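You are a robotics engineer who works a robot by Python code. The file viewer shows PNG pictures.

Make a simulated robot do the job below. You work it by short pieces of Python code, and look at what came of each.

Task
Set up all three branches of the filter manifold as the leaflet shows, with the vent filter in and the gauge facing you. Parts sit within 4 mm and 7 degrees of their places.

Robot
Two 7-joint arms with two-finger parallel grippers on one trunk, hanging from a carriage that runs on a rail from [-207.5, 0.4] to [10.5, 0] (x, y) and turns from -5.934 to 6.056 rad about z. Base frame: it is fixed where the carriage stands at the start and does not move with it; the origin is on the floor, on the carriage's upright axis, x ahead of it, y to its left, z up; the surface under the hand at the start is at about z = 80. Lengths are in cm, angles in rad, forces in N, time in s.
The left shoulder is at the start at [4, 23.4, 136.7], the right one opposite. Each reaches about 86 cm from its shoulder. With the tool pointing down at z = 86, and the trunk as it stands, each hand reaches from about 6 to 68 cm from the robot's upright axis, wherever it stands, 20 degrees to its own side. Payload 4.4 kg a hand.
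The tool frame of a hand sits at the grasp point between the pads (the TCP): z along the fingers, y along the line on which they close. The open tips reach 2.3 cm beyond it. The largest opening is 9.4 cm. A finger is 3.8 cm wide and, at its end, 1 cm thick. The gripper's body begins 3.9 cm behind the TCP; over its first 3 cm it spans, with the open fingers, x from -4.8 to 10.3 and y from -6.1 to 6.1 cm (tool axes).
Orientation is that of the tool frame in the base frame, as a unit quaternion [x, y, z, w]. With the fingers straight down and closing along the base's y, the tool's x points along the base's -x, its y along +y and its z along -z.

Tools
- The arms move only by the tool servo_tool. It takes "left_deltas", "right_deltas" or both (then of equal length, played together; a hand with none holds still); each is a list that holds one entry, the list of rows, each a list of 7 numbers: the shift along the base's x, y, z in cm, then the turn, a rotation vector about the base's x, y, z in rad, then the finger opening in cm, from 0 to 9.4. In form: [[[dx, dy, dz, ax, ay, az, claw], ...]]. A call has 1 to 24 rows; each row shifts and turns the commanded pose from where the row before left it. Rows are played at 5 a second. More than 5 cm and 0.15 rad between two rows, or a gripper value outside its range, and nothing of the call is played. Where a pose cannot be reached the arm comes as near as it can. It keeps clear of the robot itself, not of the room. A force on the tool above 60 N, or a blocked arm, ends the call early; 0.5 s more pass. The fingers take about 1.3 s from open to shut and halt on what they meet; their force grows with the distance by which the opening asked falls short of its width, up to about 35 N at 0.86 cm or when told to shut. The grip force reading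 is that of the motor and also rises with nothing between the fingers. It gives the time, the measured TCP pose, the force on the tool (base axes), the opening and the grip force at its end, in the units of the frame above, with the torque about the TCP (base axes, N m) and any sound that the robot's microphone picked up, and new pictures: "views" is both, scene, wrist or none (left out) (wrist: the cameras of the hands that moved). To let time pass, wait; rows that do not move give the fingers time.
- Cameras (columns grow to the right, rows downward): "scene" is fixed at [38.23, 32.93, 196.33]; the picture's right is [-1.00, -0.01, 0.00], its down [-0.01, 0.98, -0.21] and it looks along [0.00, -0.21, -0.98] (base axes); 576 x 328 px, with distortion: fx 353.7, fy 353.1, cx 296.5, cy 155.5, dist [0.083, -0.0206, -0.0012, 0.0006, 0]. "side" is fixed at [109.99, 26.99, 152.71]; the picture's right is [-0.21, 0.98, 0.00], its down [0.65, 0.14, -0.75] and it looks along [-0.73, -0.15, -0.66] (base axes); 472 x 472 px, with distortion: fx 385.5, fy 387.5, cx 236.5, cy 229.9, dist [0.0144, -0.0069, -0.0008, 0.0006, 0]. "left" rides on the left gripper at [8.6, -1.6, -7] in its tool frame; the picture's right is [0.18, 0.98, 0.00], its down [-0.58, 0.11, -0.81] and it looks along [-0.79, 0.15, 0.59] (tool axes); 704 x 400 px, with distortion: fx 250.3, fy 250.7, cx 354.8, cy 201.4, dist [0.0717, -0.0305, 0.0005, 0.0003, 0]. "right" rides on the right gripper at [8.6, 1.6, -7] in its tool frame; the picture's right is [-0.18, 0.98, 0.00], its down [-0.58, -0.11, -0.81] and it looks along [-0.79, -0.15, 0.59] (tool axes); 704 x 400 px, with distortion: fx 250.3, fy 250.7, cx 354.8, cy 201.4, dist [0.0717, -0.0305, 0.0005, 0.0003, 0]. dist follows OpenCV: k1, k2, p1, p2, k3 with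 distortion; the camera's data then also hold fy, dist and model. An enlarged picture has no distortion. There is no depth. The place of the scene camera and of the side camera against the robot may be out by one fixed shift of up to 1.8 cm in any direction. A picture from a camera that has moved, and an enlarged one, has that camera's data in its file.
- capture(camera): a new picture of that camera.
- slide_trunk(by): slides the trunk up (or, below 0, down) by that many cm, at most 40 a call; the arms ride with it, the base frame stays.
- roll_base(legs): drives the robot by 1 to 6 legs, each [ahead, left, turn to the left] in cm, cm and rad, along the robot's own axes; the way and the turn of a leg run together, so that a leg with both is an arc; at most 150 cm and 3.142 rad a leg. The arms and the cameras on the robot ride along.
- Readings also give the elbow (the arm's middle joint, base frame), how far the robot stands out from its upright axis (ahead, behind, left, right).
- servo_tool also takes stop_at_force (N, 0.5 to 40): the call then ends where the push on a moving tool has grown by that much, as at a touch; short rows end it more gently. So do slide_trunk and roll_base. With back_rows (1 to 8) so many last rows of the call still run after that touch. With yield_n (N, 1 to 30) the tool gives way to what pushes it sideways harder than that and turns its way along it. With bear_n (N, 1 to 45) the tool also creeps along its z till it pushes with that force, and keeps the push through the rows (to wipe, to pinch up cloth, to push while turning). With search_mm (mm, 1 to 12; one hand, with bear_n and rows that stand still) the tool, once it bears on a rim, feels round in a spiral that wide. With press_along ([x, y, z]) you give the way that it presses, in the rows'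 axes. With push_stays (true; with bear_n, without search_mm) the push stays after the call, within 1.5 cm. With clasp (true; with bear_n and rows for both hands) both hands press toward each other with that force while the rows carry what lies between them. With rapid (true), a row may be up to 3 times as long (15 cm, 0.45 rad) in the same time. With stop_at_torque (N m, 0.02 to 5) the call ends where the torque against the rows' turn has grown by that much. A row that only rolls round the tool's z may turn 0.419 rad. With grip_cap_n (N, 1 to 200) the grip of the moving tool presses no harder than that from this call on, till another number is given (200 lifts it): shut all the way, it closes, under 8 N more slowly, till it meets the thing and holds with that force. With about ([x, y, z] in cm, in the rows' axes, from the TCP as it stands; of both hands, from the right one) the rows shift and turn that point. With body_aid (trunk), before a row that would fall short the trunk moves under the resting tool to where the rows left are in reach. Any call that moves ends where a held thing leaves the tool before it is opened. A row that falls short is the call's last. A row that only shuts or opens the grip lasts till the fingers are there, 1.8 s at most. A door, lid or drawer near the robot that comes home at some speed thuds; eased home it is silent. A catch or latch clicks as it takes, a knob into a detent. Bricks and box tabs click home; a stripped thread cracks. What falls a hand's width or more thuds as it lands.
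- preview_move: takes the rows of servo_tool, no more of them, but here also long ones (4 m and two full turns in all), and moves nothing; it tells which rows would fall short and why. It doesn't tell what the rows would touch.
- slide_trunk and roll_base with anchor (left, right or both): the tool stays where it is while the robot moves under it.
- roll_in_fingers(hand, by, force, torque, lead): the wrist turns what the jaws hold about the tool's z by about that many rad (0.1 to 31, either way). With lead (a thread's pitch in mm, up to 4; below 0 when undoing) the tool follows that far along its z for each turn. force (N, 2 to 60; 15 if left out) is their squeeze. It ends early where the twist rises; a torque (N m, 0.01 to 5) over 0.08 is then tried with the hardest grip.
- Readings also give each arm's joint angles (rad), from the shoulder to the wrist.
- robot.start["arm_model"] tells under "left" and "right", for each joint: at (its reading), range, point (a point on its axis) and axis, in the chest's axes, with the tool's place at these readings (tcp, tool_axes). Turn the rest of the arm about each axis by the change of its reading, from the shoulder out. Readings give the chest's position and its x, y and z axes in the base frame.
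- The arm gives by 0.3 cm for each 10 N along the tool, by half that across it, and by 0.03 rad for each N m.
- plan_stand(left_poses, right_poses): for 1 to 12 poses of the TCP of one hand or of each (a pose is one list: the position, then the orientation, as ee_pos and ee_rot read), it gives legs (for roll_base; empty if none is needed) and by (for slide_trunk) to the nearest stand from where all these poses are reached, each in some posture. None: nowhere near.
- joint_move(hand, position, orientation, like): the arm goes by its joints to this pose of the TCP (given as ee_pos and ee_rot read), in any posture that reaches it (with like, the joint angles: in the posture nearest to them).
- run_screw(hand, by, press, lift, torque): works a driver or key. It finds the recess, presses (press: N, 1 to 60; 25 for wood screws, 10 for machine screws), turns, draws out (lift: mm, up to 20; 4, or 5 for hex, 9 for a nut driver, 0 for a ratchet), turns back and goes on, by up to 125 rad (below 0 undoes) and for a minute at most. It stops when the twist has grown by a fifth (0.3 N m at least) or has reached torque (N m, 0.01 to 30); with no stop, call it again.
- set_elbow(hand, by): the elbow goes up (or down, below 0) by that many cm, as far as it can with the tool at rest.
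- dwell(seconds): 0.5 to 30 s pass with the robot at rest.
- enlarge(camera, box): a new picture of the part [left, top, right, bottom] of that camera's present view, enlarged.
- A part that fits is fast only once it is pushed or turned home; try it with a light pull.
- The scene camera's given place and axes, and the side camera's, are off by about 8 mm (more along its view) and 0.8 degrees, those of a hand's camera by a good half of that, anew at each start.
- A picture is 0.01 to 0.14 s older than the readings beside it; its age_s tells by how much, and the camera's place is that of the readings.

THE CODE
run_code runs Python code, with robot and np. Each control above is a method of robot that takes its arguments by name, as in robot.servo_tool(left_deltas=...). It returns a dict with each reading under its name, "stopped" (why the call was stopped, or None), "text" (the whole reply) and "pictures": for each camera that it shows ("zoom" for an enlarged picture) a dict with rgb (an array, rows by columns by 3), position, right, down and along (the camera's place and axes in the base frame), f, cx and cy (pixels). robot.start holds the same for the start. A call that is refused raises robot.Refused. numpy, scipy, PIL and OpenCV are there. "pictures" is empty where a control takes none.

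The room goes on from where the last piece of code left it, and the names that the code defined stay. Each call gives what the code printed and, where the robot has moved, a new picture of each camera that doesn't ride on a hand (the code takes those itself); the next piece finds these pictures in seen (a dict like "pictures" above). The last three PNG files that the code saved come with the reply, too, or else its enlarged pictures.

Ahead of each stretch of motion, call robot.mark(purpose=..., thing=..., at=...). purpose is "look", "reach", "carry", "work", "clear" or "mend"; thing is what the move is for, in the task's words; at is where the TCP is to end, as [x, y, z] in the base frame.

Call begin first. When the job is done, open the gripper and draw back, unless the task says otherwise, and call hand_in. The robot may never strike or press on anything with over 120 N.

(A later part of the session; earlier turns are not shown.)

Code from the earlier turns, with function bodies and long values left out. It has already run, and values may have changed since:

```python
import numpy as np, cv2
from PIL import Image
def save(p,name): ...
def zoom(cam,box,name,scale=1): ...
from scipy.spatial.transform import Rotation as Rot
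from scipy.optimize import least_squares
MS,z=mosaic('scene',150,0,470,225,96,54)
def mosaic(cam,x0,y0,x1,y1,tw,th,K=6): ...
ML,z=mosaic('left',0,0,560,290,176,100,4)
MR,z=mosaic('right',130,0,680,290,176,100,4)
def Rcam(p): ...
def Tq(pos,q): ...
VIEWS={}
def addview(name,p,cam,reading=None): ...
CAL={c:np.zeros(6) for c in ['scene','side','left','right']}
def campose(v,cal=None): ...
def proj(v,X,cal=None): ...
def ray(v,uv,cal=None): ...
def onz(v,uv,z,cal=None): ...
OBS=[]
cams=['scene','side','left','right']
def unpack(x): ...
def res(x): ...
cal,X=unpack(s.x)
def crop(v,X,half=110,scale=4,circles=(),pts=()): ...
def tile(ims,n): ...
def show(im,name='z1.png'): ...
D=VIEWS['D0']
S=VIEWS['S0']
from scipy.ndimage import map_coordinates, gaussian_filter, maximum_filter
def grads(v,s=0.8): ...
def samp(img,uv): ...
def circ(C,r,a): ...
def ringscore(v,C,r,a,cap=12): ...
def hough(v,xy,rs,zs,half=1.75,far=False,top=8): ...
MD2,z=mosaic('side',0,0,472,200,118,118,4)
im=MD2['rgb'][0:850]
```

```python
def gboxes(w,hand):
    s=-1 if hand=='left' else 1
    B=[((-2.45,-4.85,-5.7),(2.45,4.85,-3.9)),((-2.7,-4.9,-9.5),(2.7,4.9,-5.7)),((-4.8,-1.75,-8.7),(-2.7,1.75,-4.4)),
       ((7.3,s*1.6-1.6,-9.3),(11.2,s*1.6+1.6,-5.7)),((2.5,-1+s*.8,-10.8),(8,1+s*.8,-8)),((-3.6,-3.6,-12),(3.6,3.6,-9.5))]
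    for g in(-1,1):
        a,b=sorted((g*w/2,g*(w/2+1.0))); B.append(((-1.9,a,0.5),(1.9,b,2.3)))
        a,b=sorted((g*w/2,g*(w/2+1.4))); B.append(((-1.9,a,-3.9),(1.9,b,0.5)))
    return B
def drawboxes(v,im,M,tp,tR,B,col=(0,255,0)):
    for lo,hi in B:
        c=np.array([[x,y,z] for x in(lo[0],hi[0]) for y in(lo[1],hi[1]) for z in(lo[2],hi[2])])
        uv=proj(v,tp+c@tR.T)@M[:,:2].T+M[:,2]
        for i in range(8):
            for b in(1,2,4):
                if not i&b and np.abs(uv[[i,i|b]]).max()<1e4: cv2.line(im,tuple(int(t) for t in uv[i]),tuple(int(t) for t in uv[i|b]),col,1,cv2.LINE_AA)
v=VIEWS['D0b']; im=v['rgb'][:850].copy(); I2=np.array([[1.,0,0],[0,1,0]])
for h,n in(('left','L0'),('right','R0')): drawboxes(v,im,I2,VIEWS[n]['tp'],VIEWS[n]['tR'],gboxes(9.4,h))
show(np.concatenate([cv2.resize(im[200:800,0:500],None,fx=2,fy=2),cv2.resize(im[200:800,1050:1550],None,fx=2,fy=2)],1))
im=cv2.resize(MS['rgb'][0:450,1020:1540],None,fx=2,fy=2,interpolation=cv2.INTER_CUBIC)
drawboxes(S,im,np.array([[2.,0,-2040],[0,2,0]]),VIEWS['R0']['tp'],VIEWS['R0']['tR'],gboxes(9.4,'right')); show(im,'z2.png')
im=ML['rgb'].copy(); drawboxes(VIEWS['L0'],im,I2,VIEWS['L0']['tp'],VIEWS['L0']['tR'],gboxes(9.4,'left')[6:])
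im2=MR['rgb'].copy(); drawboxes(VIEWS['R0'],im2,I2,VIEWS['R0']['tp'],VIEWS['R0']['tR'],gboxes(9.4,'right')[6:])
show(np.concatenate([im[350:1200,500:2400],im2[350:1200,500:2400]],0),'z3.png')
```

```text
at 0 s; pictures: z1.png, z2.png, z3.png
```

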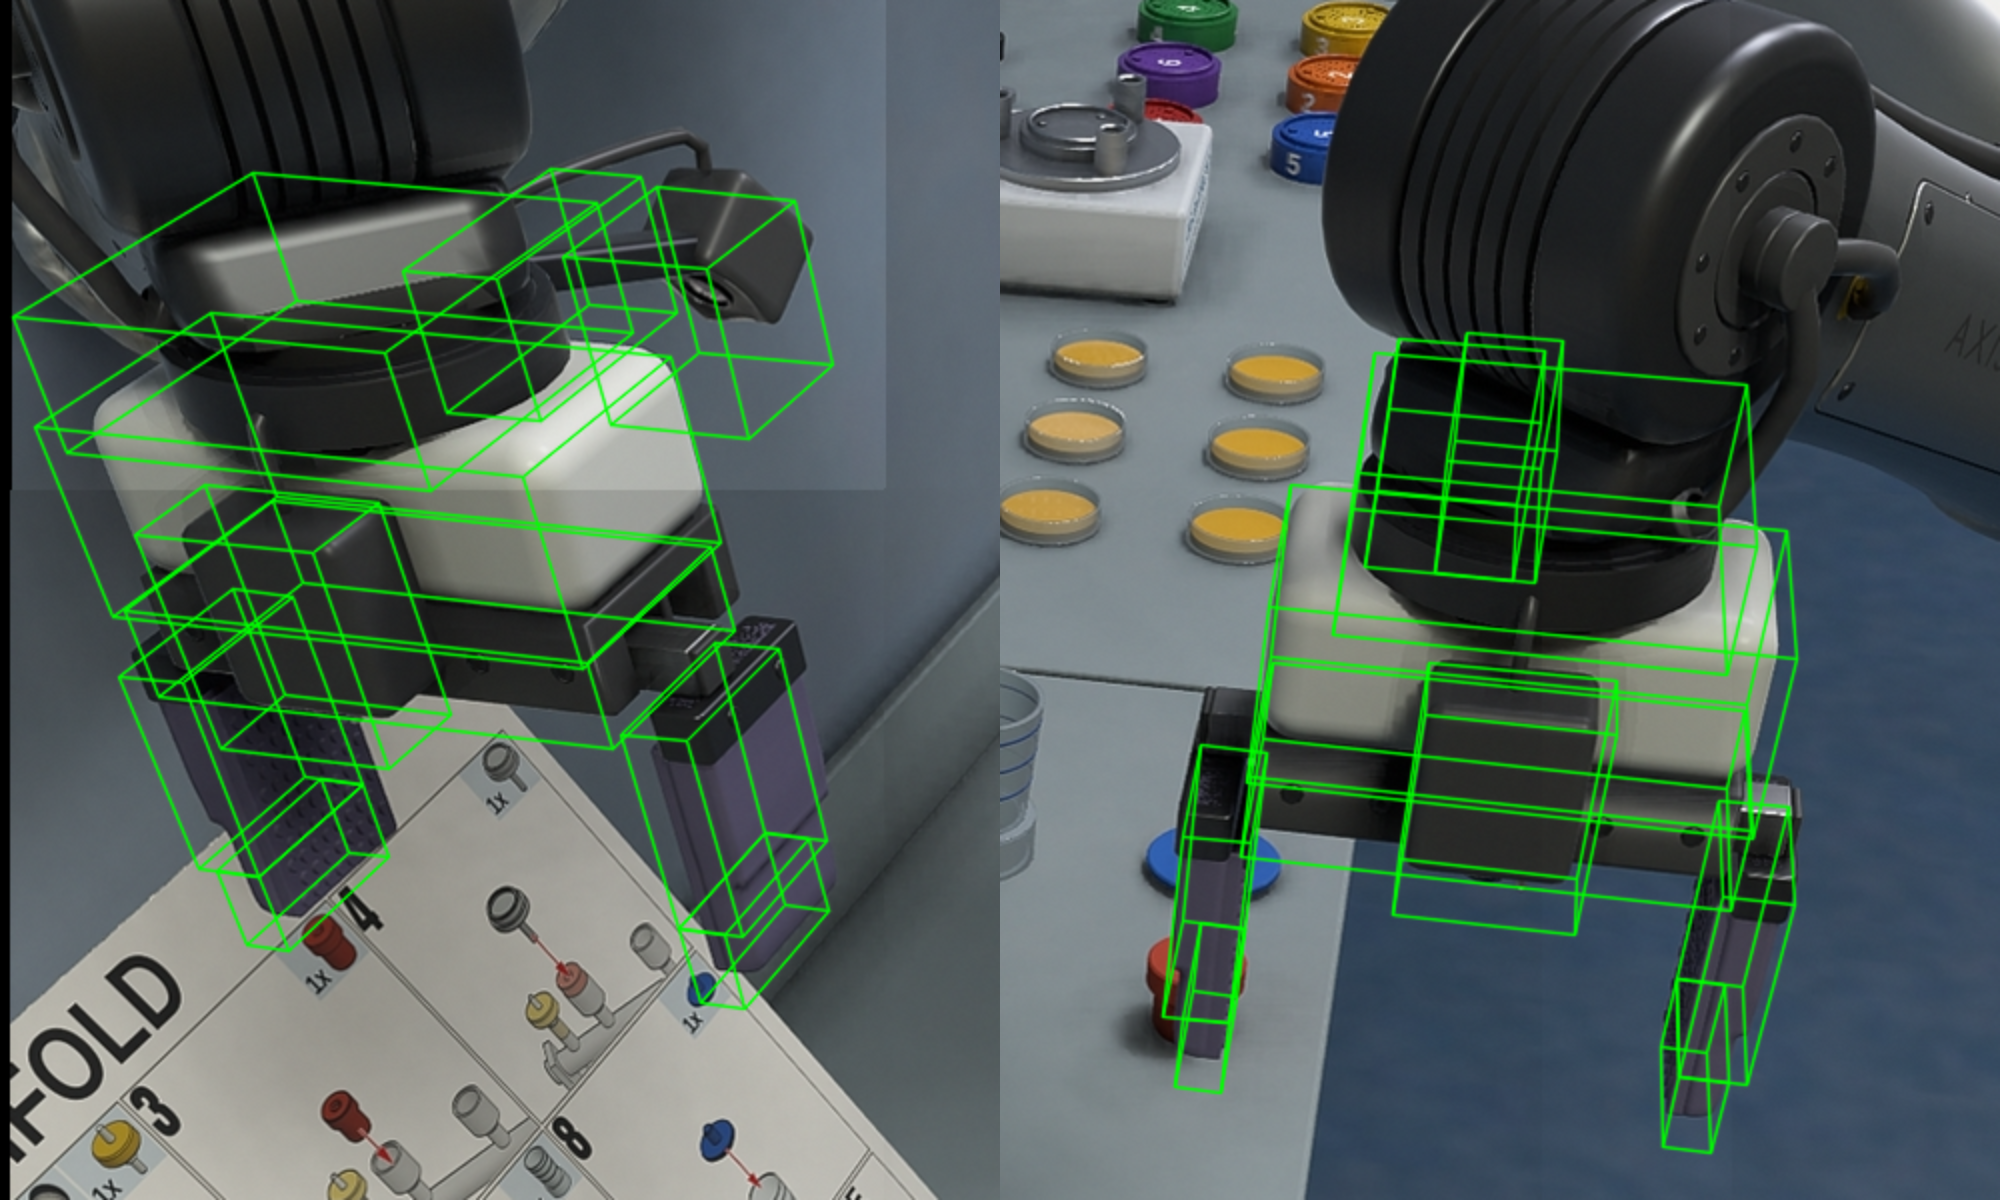

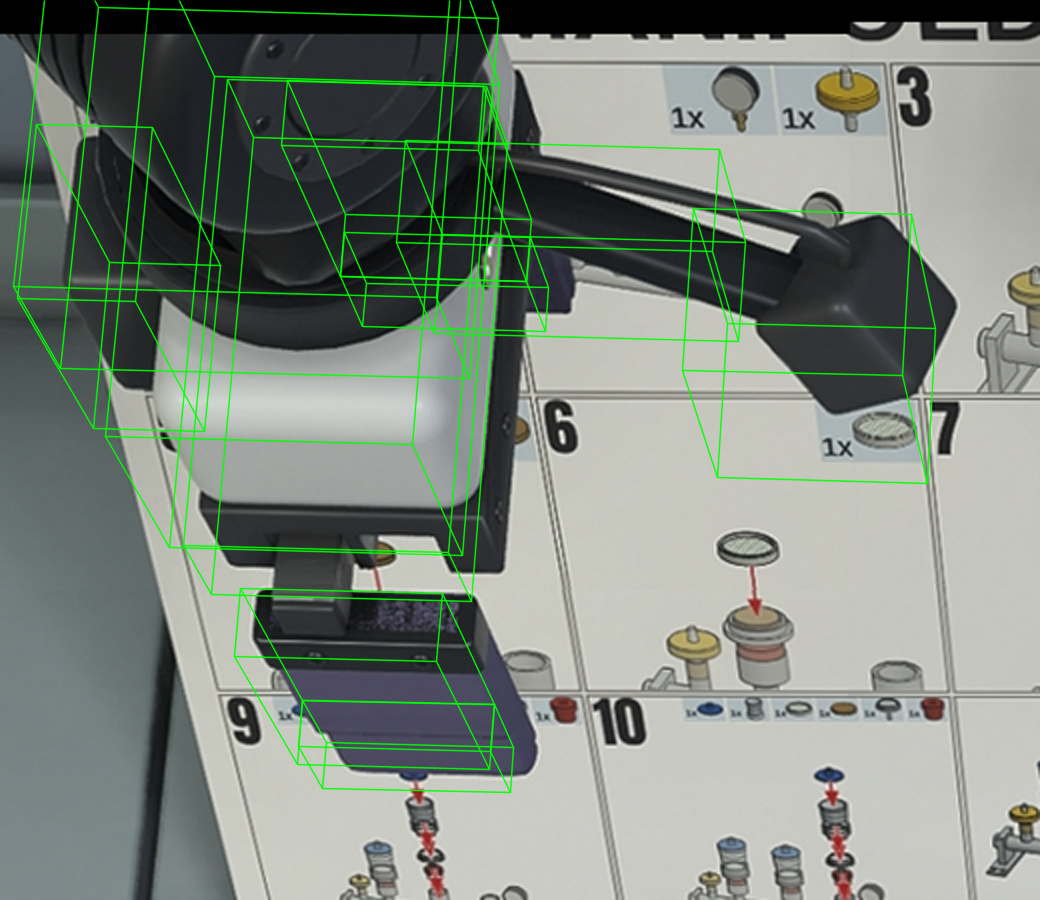

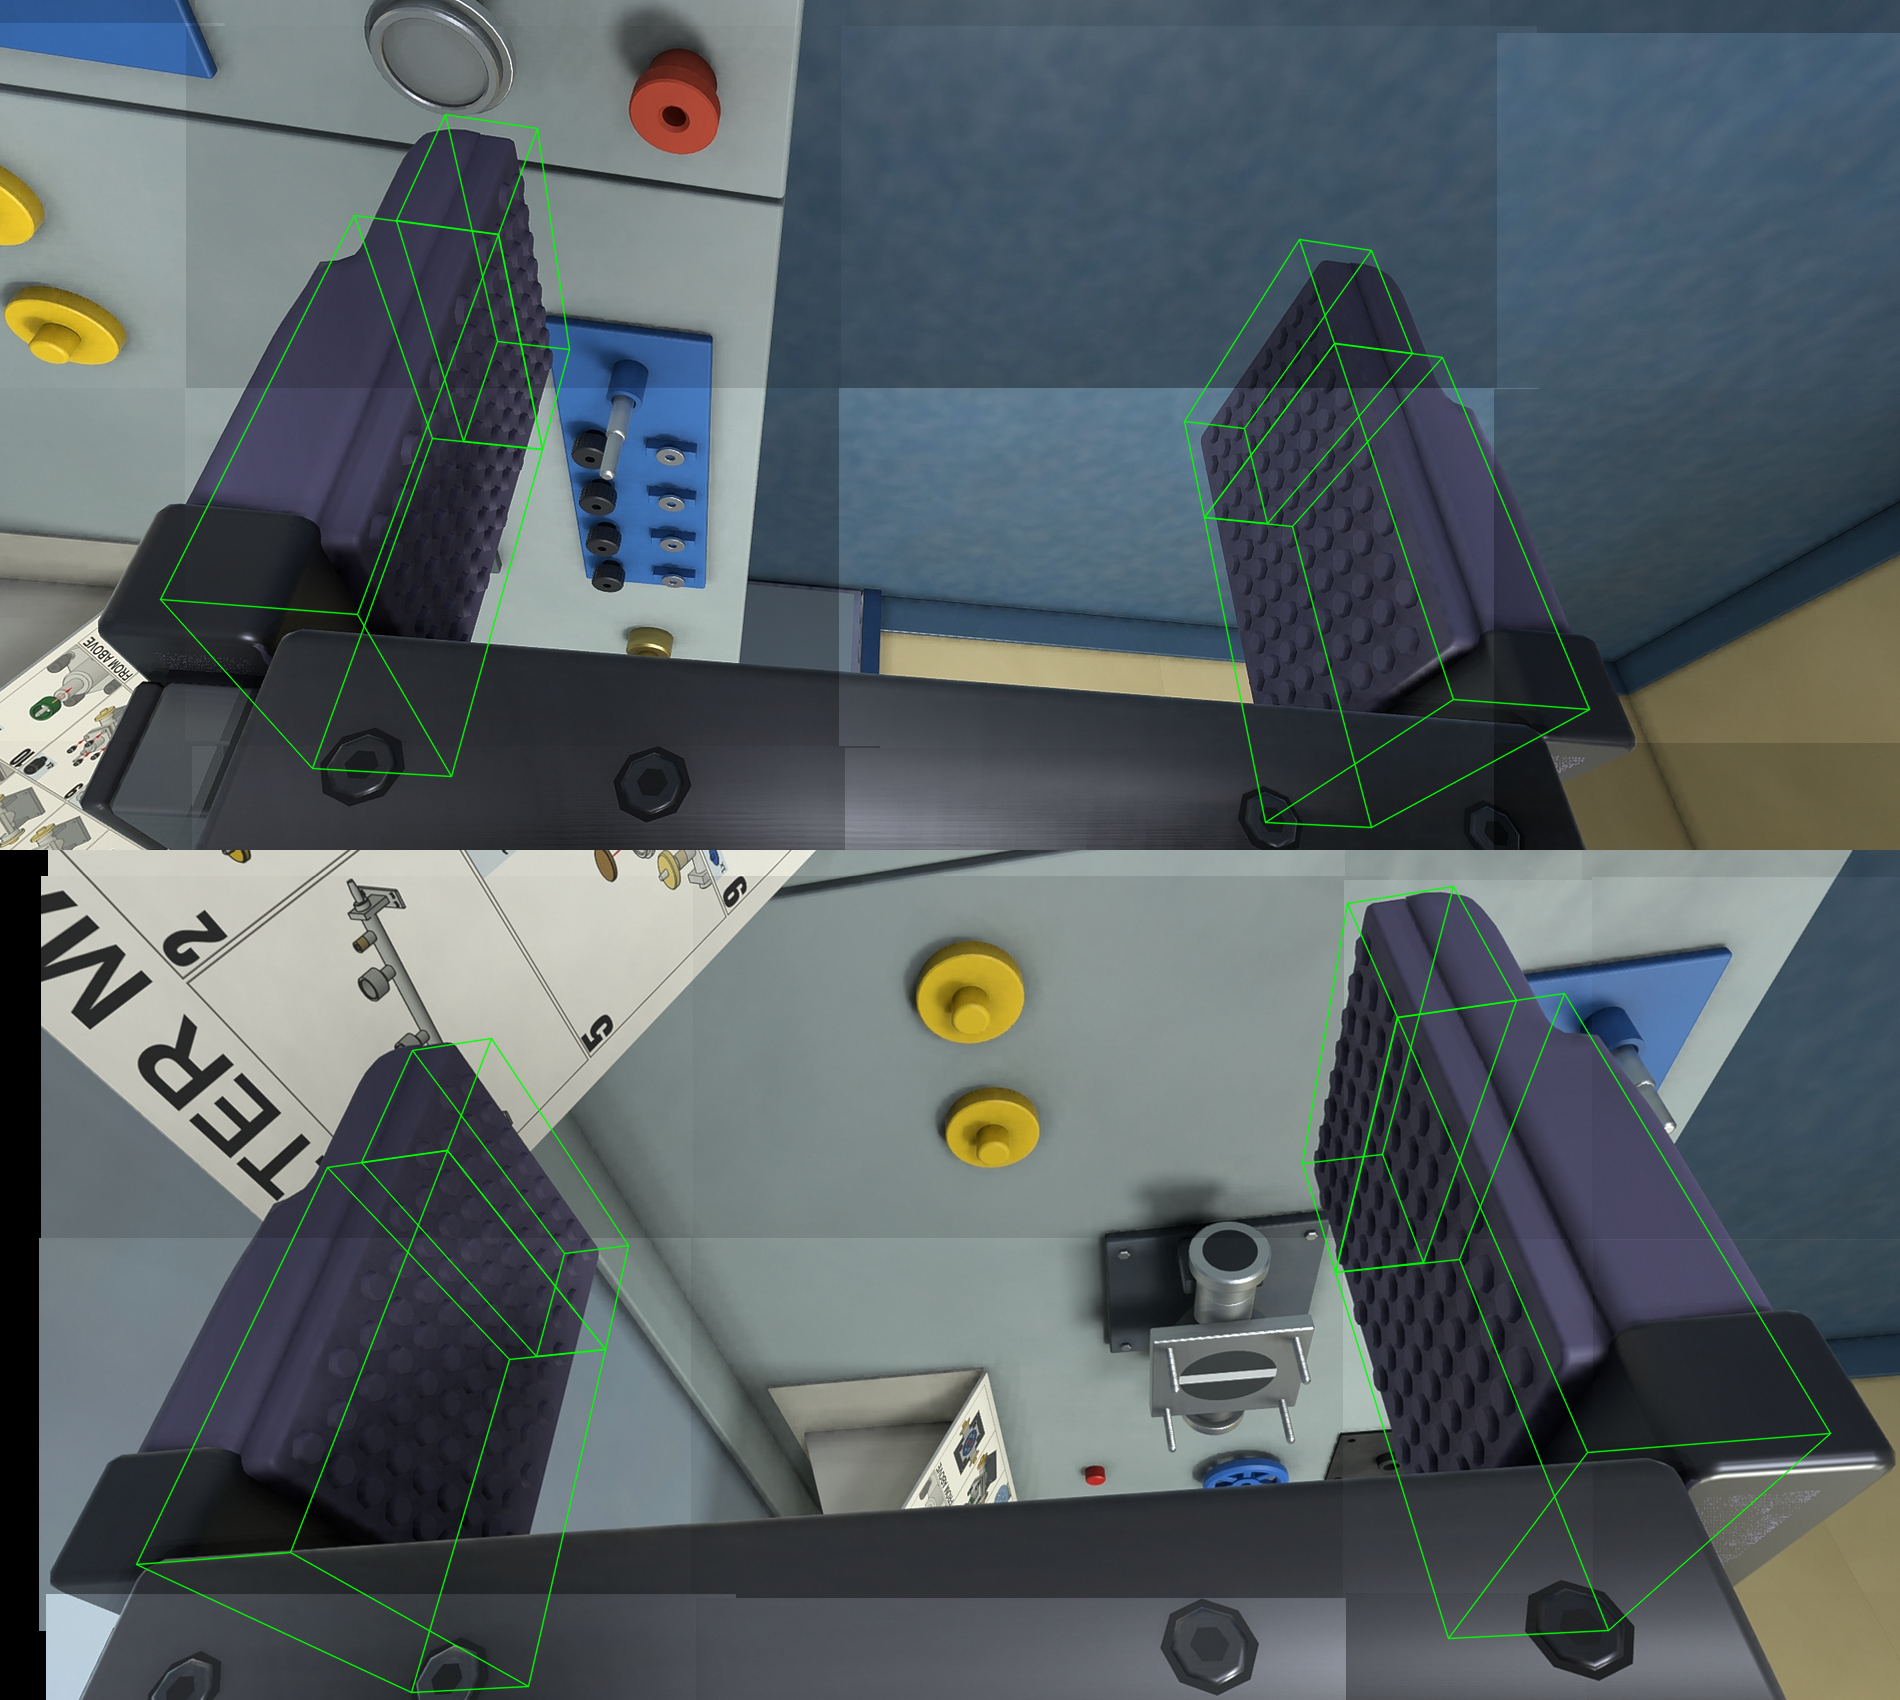

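```python
def pcrop(v,uv,half=30,scale=5,mark=True):
    x0,y0=uv[0]-half,uv[1]-half
    M=np.array([[scale,0,-x0*scale],[0,scale,-y0*scale]],float)
    im=cv2.warpAffine(v['rgb'],M,(int(2*half*scale),int(2*half*scale)),flags=cv2.INTER_CUBIC)
    im=np.clip(im.astype(float)*2.2,0,255).astype(np.uint8)
    if mark: cv2.drawMarker(im,(int(half*scale),int(half*scale)),(255,0,255),cv2.MARKER_CROSS,20,1)
    return im
# (view, hand view, side of plate, screw index, uv)
SCR=[('L0','L0',1,-2,(861,1116)),('L0','L0',1,-1,(1152,1133)),('L0','L0',1,1,(1771,1167)),('L0','L0',1,2,(1995,1183)),
('R0','R0',1,-2,(693,1185)),('R0','R0',1,-1,(950,1179)),('R0','R0',1,1,(1709,1145)),('R0','R0',1,2,(2079,1128)),
('D0b','L0',-1,-2,(1196,596)),('D0b','L0',-1,1,(1350,612)),('D0b','L0',-1,2,(1396,617)),('D0b','R0',-1,-2,(96,515)),('D0b','R0',-1,1,(238,531)),('D0b','R0',-1,2,(279,535)),
('S0','R0',1,1,(1020+760/3-.33,638/3-.33)),('S0','R0',1,2,(1020+747/3-.33,768/3-.33)),('S0','R0',1,-2,(1020+797/3-.33,210/3-.33))]
show(tile([pcrop(VIEWS[s[0]],s[4],*( (60,2.5) if s[0] in('L0','R0') else (15,10))) for s in SCR],6))
```

```text
at 0 s; pictures: z1.png
```

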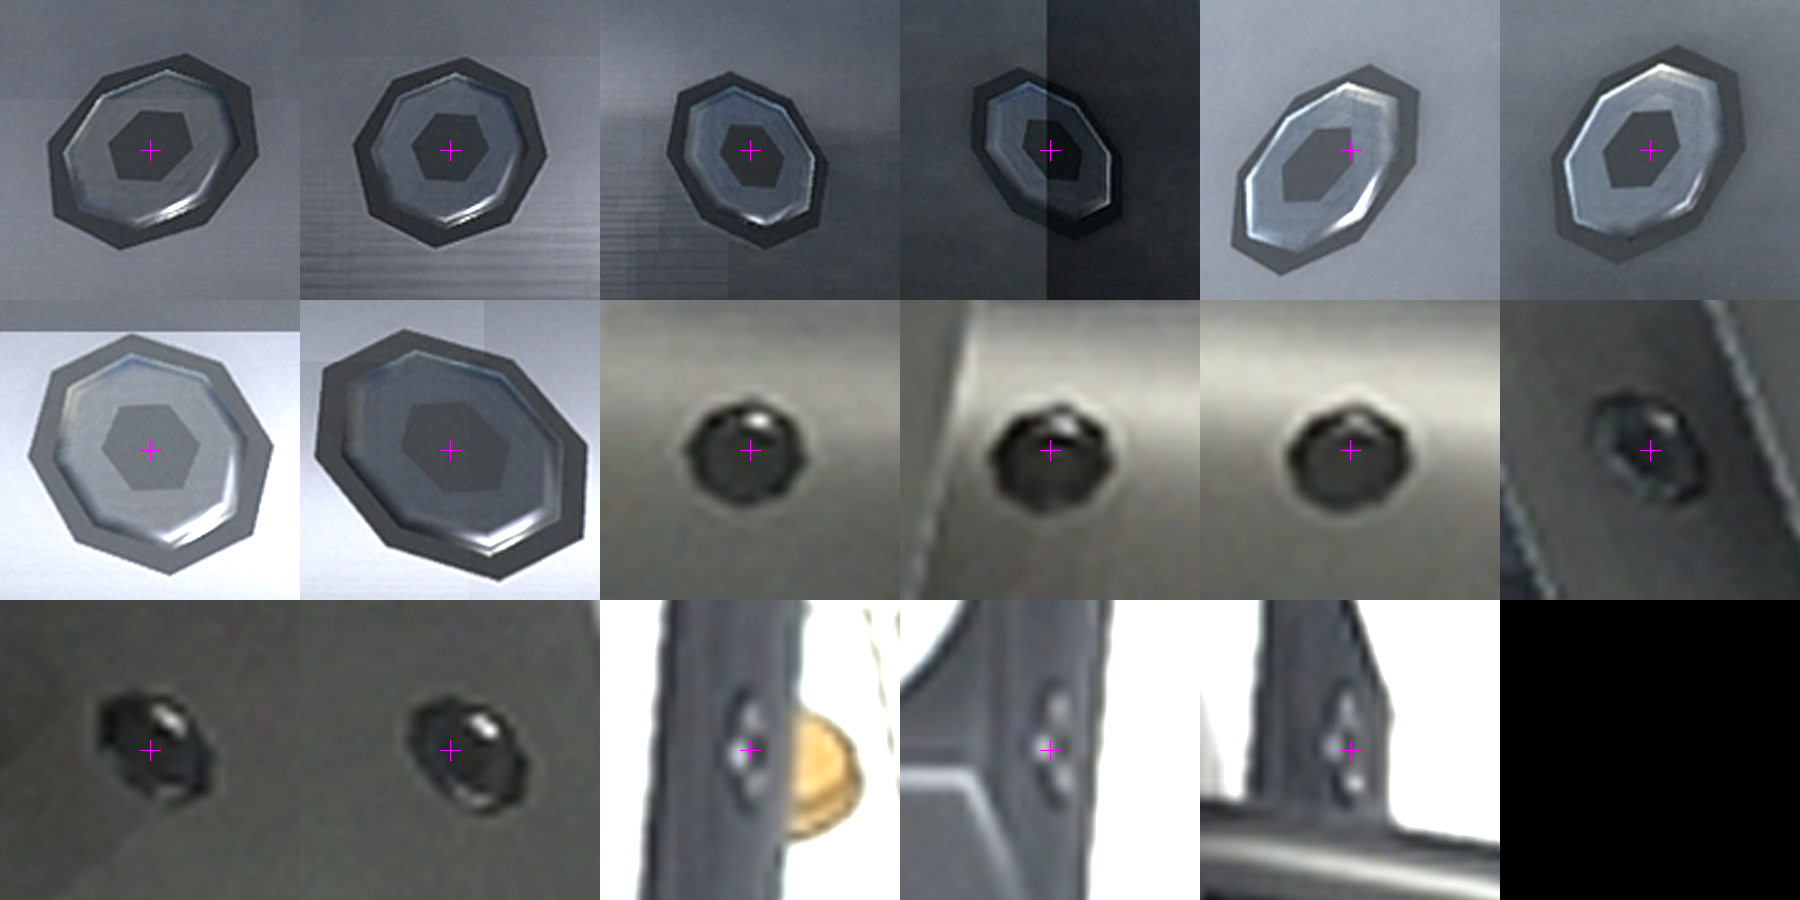

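```python
cor=[(0,-1.6),(0,-1.2),(0.8,2),(1.2,0),(-12.6,5.8),(-3.6,-0.4),(0.2,-1.2),(1.8,-1.2),(-0.5,0.3),(0.1,1),(0,0.9),(-0.2,0),(0.5,-0.2),(1.7,0.5),(0,0),(0.6,-0.7),(-0.4,-0.5)]
SCR=[s[:4]+(np.array(s[4])+c,) for s,c in zip(SCR,cor)]
def edgepts(v,C,r,a,win,pol=None):
    uv=proj(v,circ(C,r,a)); t=proj(v,circ(C,r,a+1e-3))-uv; t/=np.linalg.norm(t,axis=-1,keepdims=True); n=np.stack([t[...,1],-t[...,0]],-1)
    o=np.arange(-win,win+.01,0.25); q=uv[:,None]+o[None,:,None]*n[:,None]
    gx,gy=grads(v); g=np.linalg.norm(samp(gx,q)*n[:,None,:1]+samp(gy,q)*n[:,None,1:],axis=-1)
    i=g.argmax(1); ok=(i>0)&(i<len(o)-1)&(g.max(1)>2.5)
    H,W=v['rgb'].shape[:2]; ok&=(uv[:,0]>3)&(uv[:,1]>3)&(uv[:,0]<W-3)&(uv[:,1]<H-3)
    return q[np.arange(len(a)),i][ok]
def meas(v,C,r,search=0.3,arc=None,fixr=False,extra=(),win=2.5):
    """fit a level circle at height C[2]; returns centre, radius, inlier share"""
    C=np.array(C,float); P,_=campose(v); a0=np.arctan2(P[1]-C[1],P[0]-C[0])
    a=a0+(np.linspace(0,2*np.pi,180,endpoint=False) if arc is None else np.concatenate([np.radians(np.arange(p,q,2.)) for p,q in arc]))
    pxcm=v['f']/np.linalg.norm(P-C); st=max(0.012,0.8/pxcm,search/25)
    if search>0:
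        g=np.arange(-search,search+1e-6,st); G=np.zeros((len(g),len(g),1,3)); G[...,0]=g[:,None,None]; G[...,1]=g[None,:,None]
        H=ringscore(v,C+G,r,a[::2]).mean(-1)
        for dz,rr in extra: H=H+ringscore(v,C+G+(0,0,dz),rr,a[::2]).mean(-1)
        i,j=np.unravel_index(H.argmax(),H.shape); C=C+(g[i],g[j],0)
    r0=r
    for it in range(3):
        e=edgepts(v,C,r,a,win*(1.3 if it==0 else 1))
        if len(e)<10: return C,r,0.
        Q=onz(v,e,C[2])[:,:2]
        f=lambda p:np.append((np.linalg.norm(Q-p[:2],axis=1)-p[2])*pxcm,(p[2]-r0)*(3000 if fixr else 20))
        s=least_squares(f,[C[0],C[1],r],loss='cauchy',f_scale=0.6); C[:2]=s.x[:2]; r=s.x[2]
    return C,r,float((np.abs(f(s.x)[:-1])<1.0).sum()/len(a))
RAD=dict(base=1.98,stop=1.98,frit=1.93,mem=2.44,fun=2.64,lid=2.92,cup=1.64,vent=2.16)
def typ(k):
    for t in RAD:
        if k.startswith(t): return t
X['cup3']=np.array([-6.15,-7.35,90.7]); X['gport']=np.array([-12,-7.3,88.887]); X['stop3']=np.array([3.786,23,83.755])
for k in('cup1','cup2'): X[k][2]=90.72
for k in('lid1','lid2'): X[k]=X[k]-(0,0,1.53)
X['vent']=X['vent']-(0,0,1.43)
for k in('mem1','mem2','mem3'): X[k][2]=81.28
OB2=[o for o in OBS if typ(o[1]) is None]; ims=[]
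for n,k in [(o[0],o[1]) for o in OBS if typ(o[1])]+[('D0','cup3'),('S0','stop3')]:
    v=VIEWS[n]; C,r,q=meas(v,X[k],RAD[typ(k)],0.15)
    print(n,k,(C-X[k])[:2],round(r,3),round(q,2))
    if q>0.45: OB2.append((n,k,proj(v,C)))
    h=int(3.3*v['f']/np.linalg.norm(v['P']-C)); ims.append(crop(v,C,h,120/h,[(C,r)]))
show(tile(ims,8))
```

```text
S0 baseM [ 0.027 -0.069] 2.086 0.9
S0 fritA [-0.023  0.047] 1.917 0.99
S0 fritB [0.016 0.039] 1.917 1.0
S0 fritC [0.022 0.046] 1.923 1.0
S0 fun1 [ 0.011 -0.1  ] 2.641 0.98
S0 base1 [ 0.107 -0.063] 2.106 0.96
S0 stop1 [ 0.052 -0.009] 1.983 0.76
S0 lid1 [0.18  0.046] 2.933 0.63
S0 fun2 [ 0.013 -0.049] 2.643 0.9
S0 base2 [-0.023 -0.074] 2.111 0.98
S0 vent [0.011 0.024] 2.196 0.98
S0 mem1 [0.031 0.042] 2.455 0.98
S0 mem2 [0.019 0.03 ] 2.448 0.83
S0 mem3 [ 0.013 -0.001] 2.47 1.0
S0 stop2 [-0.017 -0.091] 1.989 0.88
S0 lid2 [-0.021  0.026] 2.904 0.98
S0 fun3 [-0.085 -0.054] 2.642 0.99
S0 cup1 [ 0.056 -0.034] 1.644 0.97
S0 cup2 [ 0.108 -0.121] 1.647 0.96
D0 baseM [-0.03  -0.127] 2.042 0.87
D0 fritA [0.039 0.04 ] 1.928 0.78
D0 fritB [0.08  0.048] 1.927 0.81
D0 fritC [0.101 0.051] 1.931 0.73
D0 fun1 [-0.046 -0.049] 2.642 0.95
D0 base1 [ 0.049 -0.035] 2.06 0.85
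D0 stop1 [ 0.    -0.013] 1.989 0.92
D0 lid1 [ 0.003 -0.028] 2.935 0.96
D0 fun2 [-0.082 -0.013] 2.641 1.0
D0 base2 [ 0.155 -0.029] 2.076 0.34
D0 vent [ 0.014 -0.002] 2.166 0.87
D0 mem1 [0.044 0.013] 2.44 0.56
D0 mem2 [ 0.015 -0.026] 2.466 0.95
D0 mem3 [ 0.172 -0.024] 2.381 0.71
D0 stop2 [ 0.079 -0.065] 1.993 0.92
D0 lid2 [-0.029 -0.009] 2.929 0.82
D0 fun3 [-0.069 -0.002] 2.631 0.52
D0 cup1 [-0.119 -0.046] 1.618 0.89
D0 cup2 [-0.084 -0.126] 1.614 0.96
L0 fritA [-0.021  0.021] 1.947 0.89
L0 base1 [ 0.175 -0.057] 2.053 0.93
L0 stop1 [ 0.057 -0.03 ] 1.987 0.86
R0 fritA [-0.004  0.027] 1.899 0.74
R0 base1 [ 0.097 -0.006] 2.008 0.76
R0 stop1 [0.067 0.079] 1.995 0.9
D0 cup3 [-0.057 -0.07 ] 1.607 0.9
S0 stop3 [-0.018 -0.028] 1.985 0.87
at 0 s; pictures: z1.png
```

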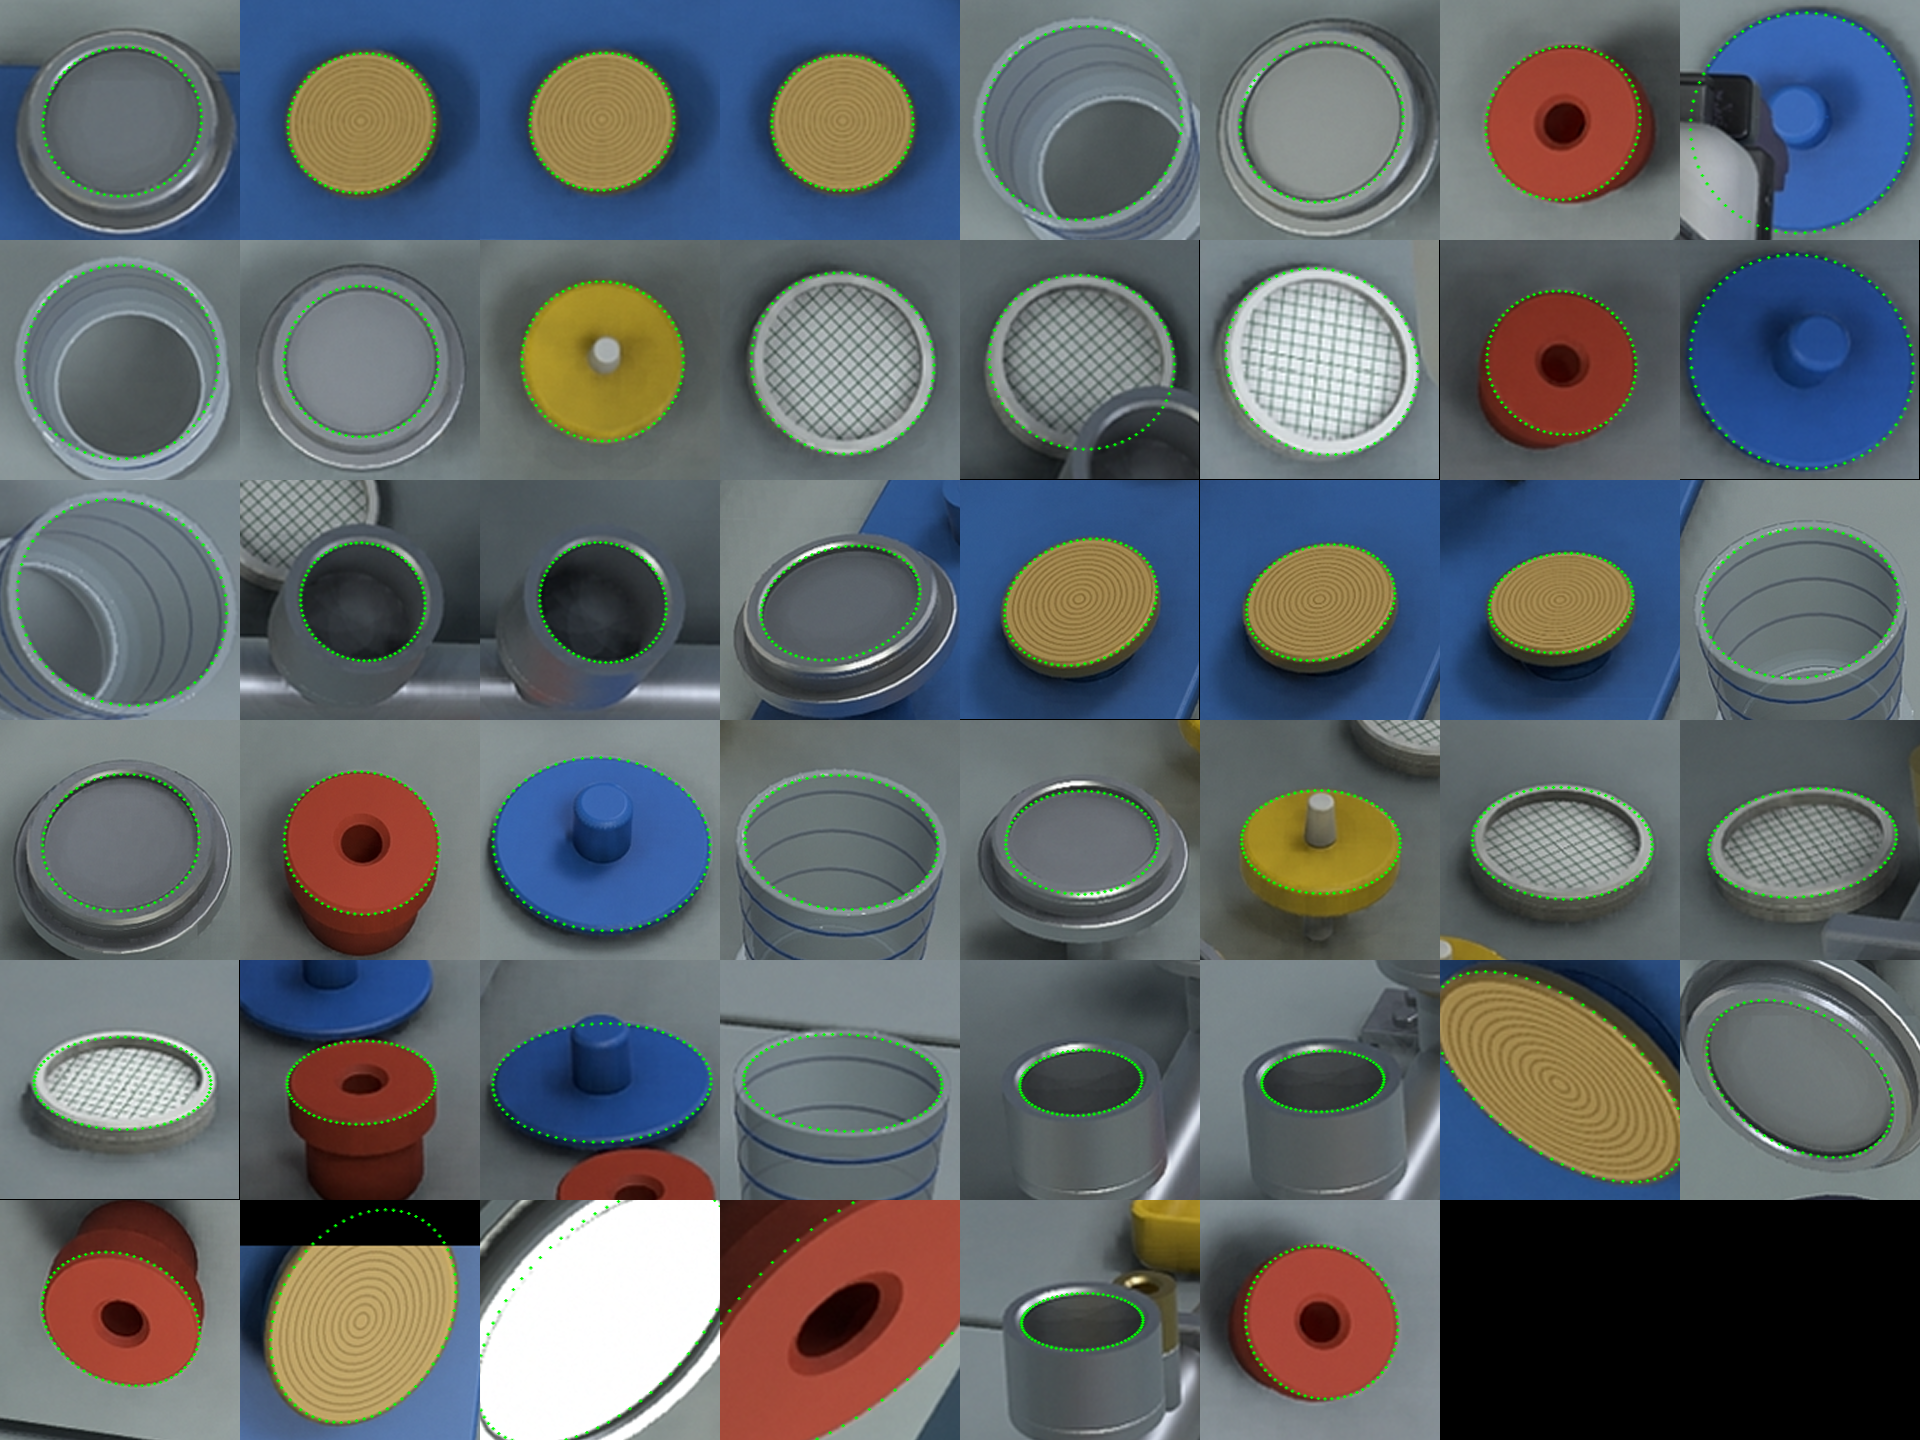

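```python
RAD['base']=2.1
OBS=[(n,k,np.array(uv),0.8 if typ(k) and typ(k)!='base' else 1.3) for n,k,uv in OB2]
OBS+=[('D0','gport',np.array((849.,143))+(400,600),1.5)]
GROUPS=[('m1','m2','m3','m4'),('mem1','mem2','mem3'),('fun1','fun2','fun3'),('stop1','stop2','stop3'),('cup1','cup2','cup3'),('fritA','fritB','fritC'),('base1','base2'),('lid1','lid2'),('vport','gport'),('sock1','sock5'),('sock2','sock4')]
GEO=np.array([2.45,2.1,3.9,-4.8])
SIG={'scene':[1,1,1.3,.01,.01,.01],'side':[1,1,1.3,.01,.01,.01],'left':[.25,.25,.7,.005,.005,.005],'right':[.25,.25,.7,.005,.005,.005]}
PSIG=np.array([.04,.04,.04,.0012,.0012,.0012])
def campose(v,cal=None):
    d=(cal or CAL)[v['cam']]; P,R=v['P']+v['R']@d[:3], v['R']@Rot.from_rotvec(d[3:]).as_matrix()
    e=v.get('e')
    if e is not None:
        Q=Rot.from_rotvec(e[3:]).as_matrix(); P=v['tp']+e[:3]+Q@(P-v['tp']); R=Q@R
    return P,R
def toolpose(v):
    e=v.get('e')
    if e is None: return v['tp'],v['tR']
    return v['tp']+e[:3],Rot.from_rotvec(e[3:]).as_matrix()@v['tR']
EXTRA=[]
def BA(verbose=True,nfev=40):
    global GEO
    names=sorted({o[1] for o in OBS}); hv=sorted({o[0] for o in OBS if 'tp' in VIEWS[o[0]]}|{s[1] for s in SCR})
    byv={}
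    for o in OBS: byv.setdefault(o[0],[]).append(o)
    pre={n:(np.array([names.index(o[1]) for o in L]),np.array([o[2] for o in L]),np.array([o[3] for o in L])[:,None]) for n,L in byv.items()}
    grs=[[names.index(k) for k in g if k in names] for g in GROUPS]; grs=[g for g in grs if len(g)>1]
    n0=28+6*len(hv)
    def setx(x):
        for i,c in enumerate(cams): CAL[c]=x[6*i:6*i+6].copy()
        for i,n in enumerate(hv): VIEWS[n]['e']=x[28+6*i:34+6*i].copy()
        return x[24:28],x[n0:].reshape(-1,3)
    def res(x):
        g,P=setx(x); r=[((proj(VIEWS[n],P[i])-uv)/s).ravel() for n,(i,uv,s) in pre.items()]
        for n,h,sx,iy,uv in SCR:
            tp,tR=toolpose(VIEWS[h]); r.append((proj(VIEWS[n],tp+tR@np.array([sx*g[0],np.sign(iy)*g[abs(iy)],g[3]]))-uv)/(6 if n==h else 1.0))
        r+=[CAL[c]/np.array(SIG[c]) for c in cams]+[VIEWS[n]['e']/(PSIG*VIEWS[n].get('ps',1)) for n in hv]
        for gi in grs: z=P[gi,2]; r.append((z-z.mean())/0.015)
        Xd=dict(zip(names,P))
        for f in EXTRA: r.append(np.atleast_1d(f(Xd)))
        r.append(((P-P0)/5).ravel())
        return np.concatenate(r)
    P0=np.array([X[k] for k in names])
    x0=np.concatenate([CAL[c] for c in cams]+[GEO]+[VIEWS[n].get('e',np.zeros(6)) for n in hv]+[P0.ravel()])
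    s=least_squares(res,x0,loss='soft_l1',f_scale=1.5,x_scale='jac',max_nfev=nfev)
    g,P=setx(s.x); GEO=g.copy()
    for k,p in zip(names,P): X[k]=p.copy()
    cov=np.linalg.pinv(s.jac.T@s.jac); sd=np.sqrt(np.diag(cov))
    global SD; SD=dict(zip(names,sd[n0:].reshape(-1,3)))
    if verbose:
        print('cost',round(s.cost,1),'n',len(s.fun)-len(s.x),'geo',GEO)
        for i,c in enumerate(cams): print(c,CAL[c][:3],CAL[c][3:]*1000,'sd',sd[6*i:6*i+3],sd[6*i+3:6*i+6]*1000)
        for n in hv[-12:]: print(n,VIEWS[n]['e'][:3],VIEWS[n]['e'][3:]*1000)
        bad=[(o[0],o[1],np.round(proj(VIEWS[o[0]],X[o[1]])-o[2],1).tolist()) for o in OBS if np.linalg.norm(proj(VIEWS[o[0]],X[o[1]])-o[2])>2.5*o[3]]
        print('bad',bad)
BA()
for k in sorted(SD): print(k,X[k],SD[k])
for n,h,sx,iy,uv in SCR:
    tp,tR=toolpose(VIEWS[h]); print(n,h,proj(VIEWS[n],tp+tR@np.array([sx*GEO[0],np.sign(iy)*GEO[abs(iy)],GEO[3]]))-uv)
```

```text
cost 18.4 n 219 geo [ 2.649  2.156  3.928 -5.235]
scene [-1.146  1.087  0.121] [ 13.98    9.527 -17.962] sd [0.291 0.196 0.289] [1.884 2.819 2.168]
side [ 0.495  1.021 -0.781] [-7.531  8.016 -1.14 ] sd [0.176 0.187 0.213] [1.055 2.316 1.363]
left [-0.061 -0.137 -0.798] [-3.335 -2.378  0.837] sd [0.03  0.185 0.174] [3.096 2.105 2.176]
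right [0.238 0.193 0.513] [-8.846 -2.172 -6.274] sd [0.024 0.185 0.168] [2.721 2.627 2.162]
L0 [-0.005 -0.003  0.005] [ 0.084 -0.217 -0.171]
R0 [ 0.001  0.    -0.004] [-0.129 -0.207 -0.017]
bad []
base1 [70.561 13.662 85.398] [0.084 0.064 0.266]
base2 [40.314 11.132 85.398] [0.132 0.106 0.267]
baseM [56.464 -9.165 86.409] [0.109 0.111 0.28 ]
cup1 [18.52  -7.504 90.782] [0.173 0.131 0.264]
cup2 [ 6.513 -7.463 90.782] [0.208 0.152 0.264]
cup3 [-5.525 -7.434 90.782] [0.272 0.179 0.265]
fritA [68.488 -1.67  82.89 ] [0.084 0.082 0.268]
fritB [60.638 -1.549 82.889] [0.092 0.085 0.268]
fritC [44.504 -1.575 82.889] [0.117 0.093 0.268]
fun1 [59.262  8.142 87.851] [0.085 0.068 0.262]
fun2 [44.348 20.728 87.854] [0.113 0.073 0.262]
fun3 [-7.593 11.854 87.854] [0.243 0.17  0.262]
gport [-11.523  -7.315  88.796] [0.376 0.215 0.281]
lf1 [ 75.661 -17.547  80.8  ] [0.12  0.154 0.308]
lf2 [ 33.599 -18.658  80.702] [0.171 0.155 0.297]
lid1 [55.138 20.811 81.009] [0.106 0.07  0.275]
lid2 [ 2.755 -3.404 81.006] [0.229 0.166 0.275]
m1 [ 76.306 -12.829  80.983] [0.098 0.12  0.276]
m2 [76.424  1.421 80.982] [0.092 0.087 0.276]
m3 [36.534  1.52  80.981] [0.147 0.112 0.276]
m4 [ 36.507 -12.688  80.981] [0.154 0.133 0.276]
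mem1 [21.72  16.001 81.148] [0.168 0.116 0.275]
mem2 [ 18.544 -14.314  81.149] [0.188 0.156 0.276]
mem3 [-5.702  2.998 81.146] [0.251 0.175 0.276]
sock1 [72.434 -9.169 84.094] [0.089 0.104 0.272]
sock2 [64.454 -9.145 82.867] [0.092 0.109 0.272]
sock4 [48.444 -9.1   82.868] [0.123 0.112 0.273]
sock5 [40.465 -9.061 84.096] [0.139 0.117 0.272]
stop1 [72.809 23.034 83.577] [0.092 0.064 0.27 ]
stop2 [11.549 -0.17  83.578] [0.201 0.143 0.271]
stop3 [ 4.213 22.941 83.577] [0.211 0.152 0.271]
vent [31.782 14.373 83.889] [0.14  0.097 0.271]
vport [24.47  -7.527 88.796] [0.172 0.134 0.28 ]
yk1 [ 86.496 -13.815  82.753] [0.15  0.152 0.317]
yk2 [ 96.383 -13.778  82.802] [0.23  0.176 0.342]
L0 L0 [-0.366  0.586]
L0 L0 [-0.407  0.3  ]
L0 L0 [-0.331 -0.44 ]
L0 L0 [-0.567 -1.254]
R0 R0 [-0.046  1.948]
R0 R0 [0.176 1.194]
R0 R0 [ 0.151 -1.121]
R0 R0 [ 0.719 -2.231]
D0b L0 [0.444 0.041]
D0b L0 [ 0.001 -0.002]
D0b L0 [-0.152  0.04 ]
D0b R0 [-0.1   -0.203]
D0b R0 [-0.157 -0.015]
D0b R0 [-0.004  0.032]
S0 R0 [-0.061  0.108]
S0 R0 [0.184 0.16 ]
S0 R0 [-0.275 -0.162]
at 0 s; pictures: none, as the robot has not moved
```

```python
def gcirc(p,off,r,a):
    n=np.array([np.cos(p[3]),np.sin(p[3]),0]); t=np.array([-n[1],n[0],0])
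    return np.asarray(p[:3])+off*n+r*(np.cos(a)[:,None]*t+np.sin(a)[:,None]*np.array([0,0,1.]))
def curvescore(v,F,a):
    uv=proj(v,F(a)); t=proj(v,F(a+1e-3))-uv; t/=np.linalg.norm(t,axis=-1,keepdims=True); n=np.stack([t[...,1],-t[...,0]],-1)
    gx,gy=grads(v); g=samp(gx,uv)*n[...,:1]+samp(gy,uv)*n[...,1:]
    return np.sqrt(np.linalg.norm(g,axis=-1)).mean()
# dial edge from the scene picture
sub=MS['rgb'][640:730,1750:1850].astype(int); m=(sub.min(-1)>140).astype(np.uint8)
m=cv2.morphologyEx(m,cv2.MORPH_CLOSE,np.ones((3,3),np.uint8))
nl,lab,st,ce=cv2.connectedComponentsWithStats(m); print(st)
show(cv2.resize(np.concatenate([sub.astype(np.uint8),np.repeat(m[...,None]*255,3,-1)],1),None,fx=6,fy=6))
print('stem tip',onz(D,np.array([623.+400,796+600]),X['m1'][2]))
print('backsplash',onz(S,np.array([1900.,185]),80.35),onz(D,np.array([457.+400,127+600]),80.35))
Ptop,d=ray(D,np.array([442.+400,42+600])); print([Ptop+d*(y-Ptop[1])/d[1] for y in(-38,-39,-40)])
Ptop,d=ray(VIEWS['D0b'],np.array([165.,548])); print('leaflet top',[Ptop+d*(x-Ptop[0])/d[0] for x in(33.6,)])
r=robot.preview_move(left_deltas=[[[-21,-16.3,-29,0,0,0,7]]]); print(r)
```

```text
[[   0    0  100   90 7709]
 [  22   18   64   56 1291]]
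stem tip [38.018 -5.325 80.983]
backsplash [ 32.057 -38.718  80.35 ] [-24.401 -38.479  80.35 ]
[array([-23.311, -38.   ,  86.894]), array([-25.357, -39.   ,  85.897]), array([-27.402, -40.   ,  84.899])]
leaflet top [array([ 33.6  , -38.915, 103.843])]
{'stopped': None, 'text': 'every row is in reach', 'every row is in reach': '', 'pictures': {}}
at 0 s; pictures: scene, side, z1.png
```

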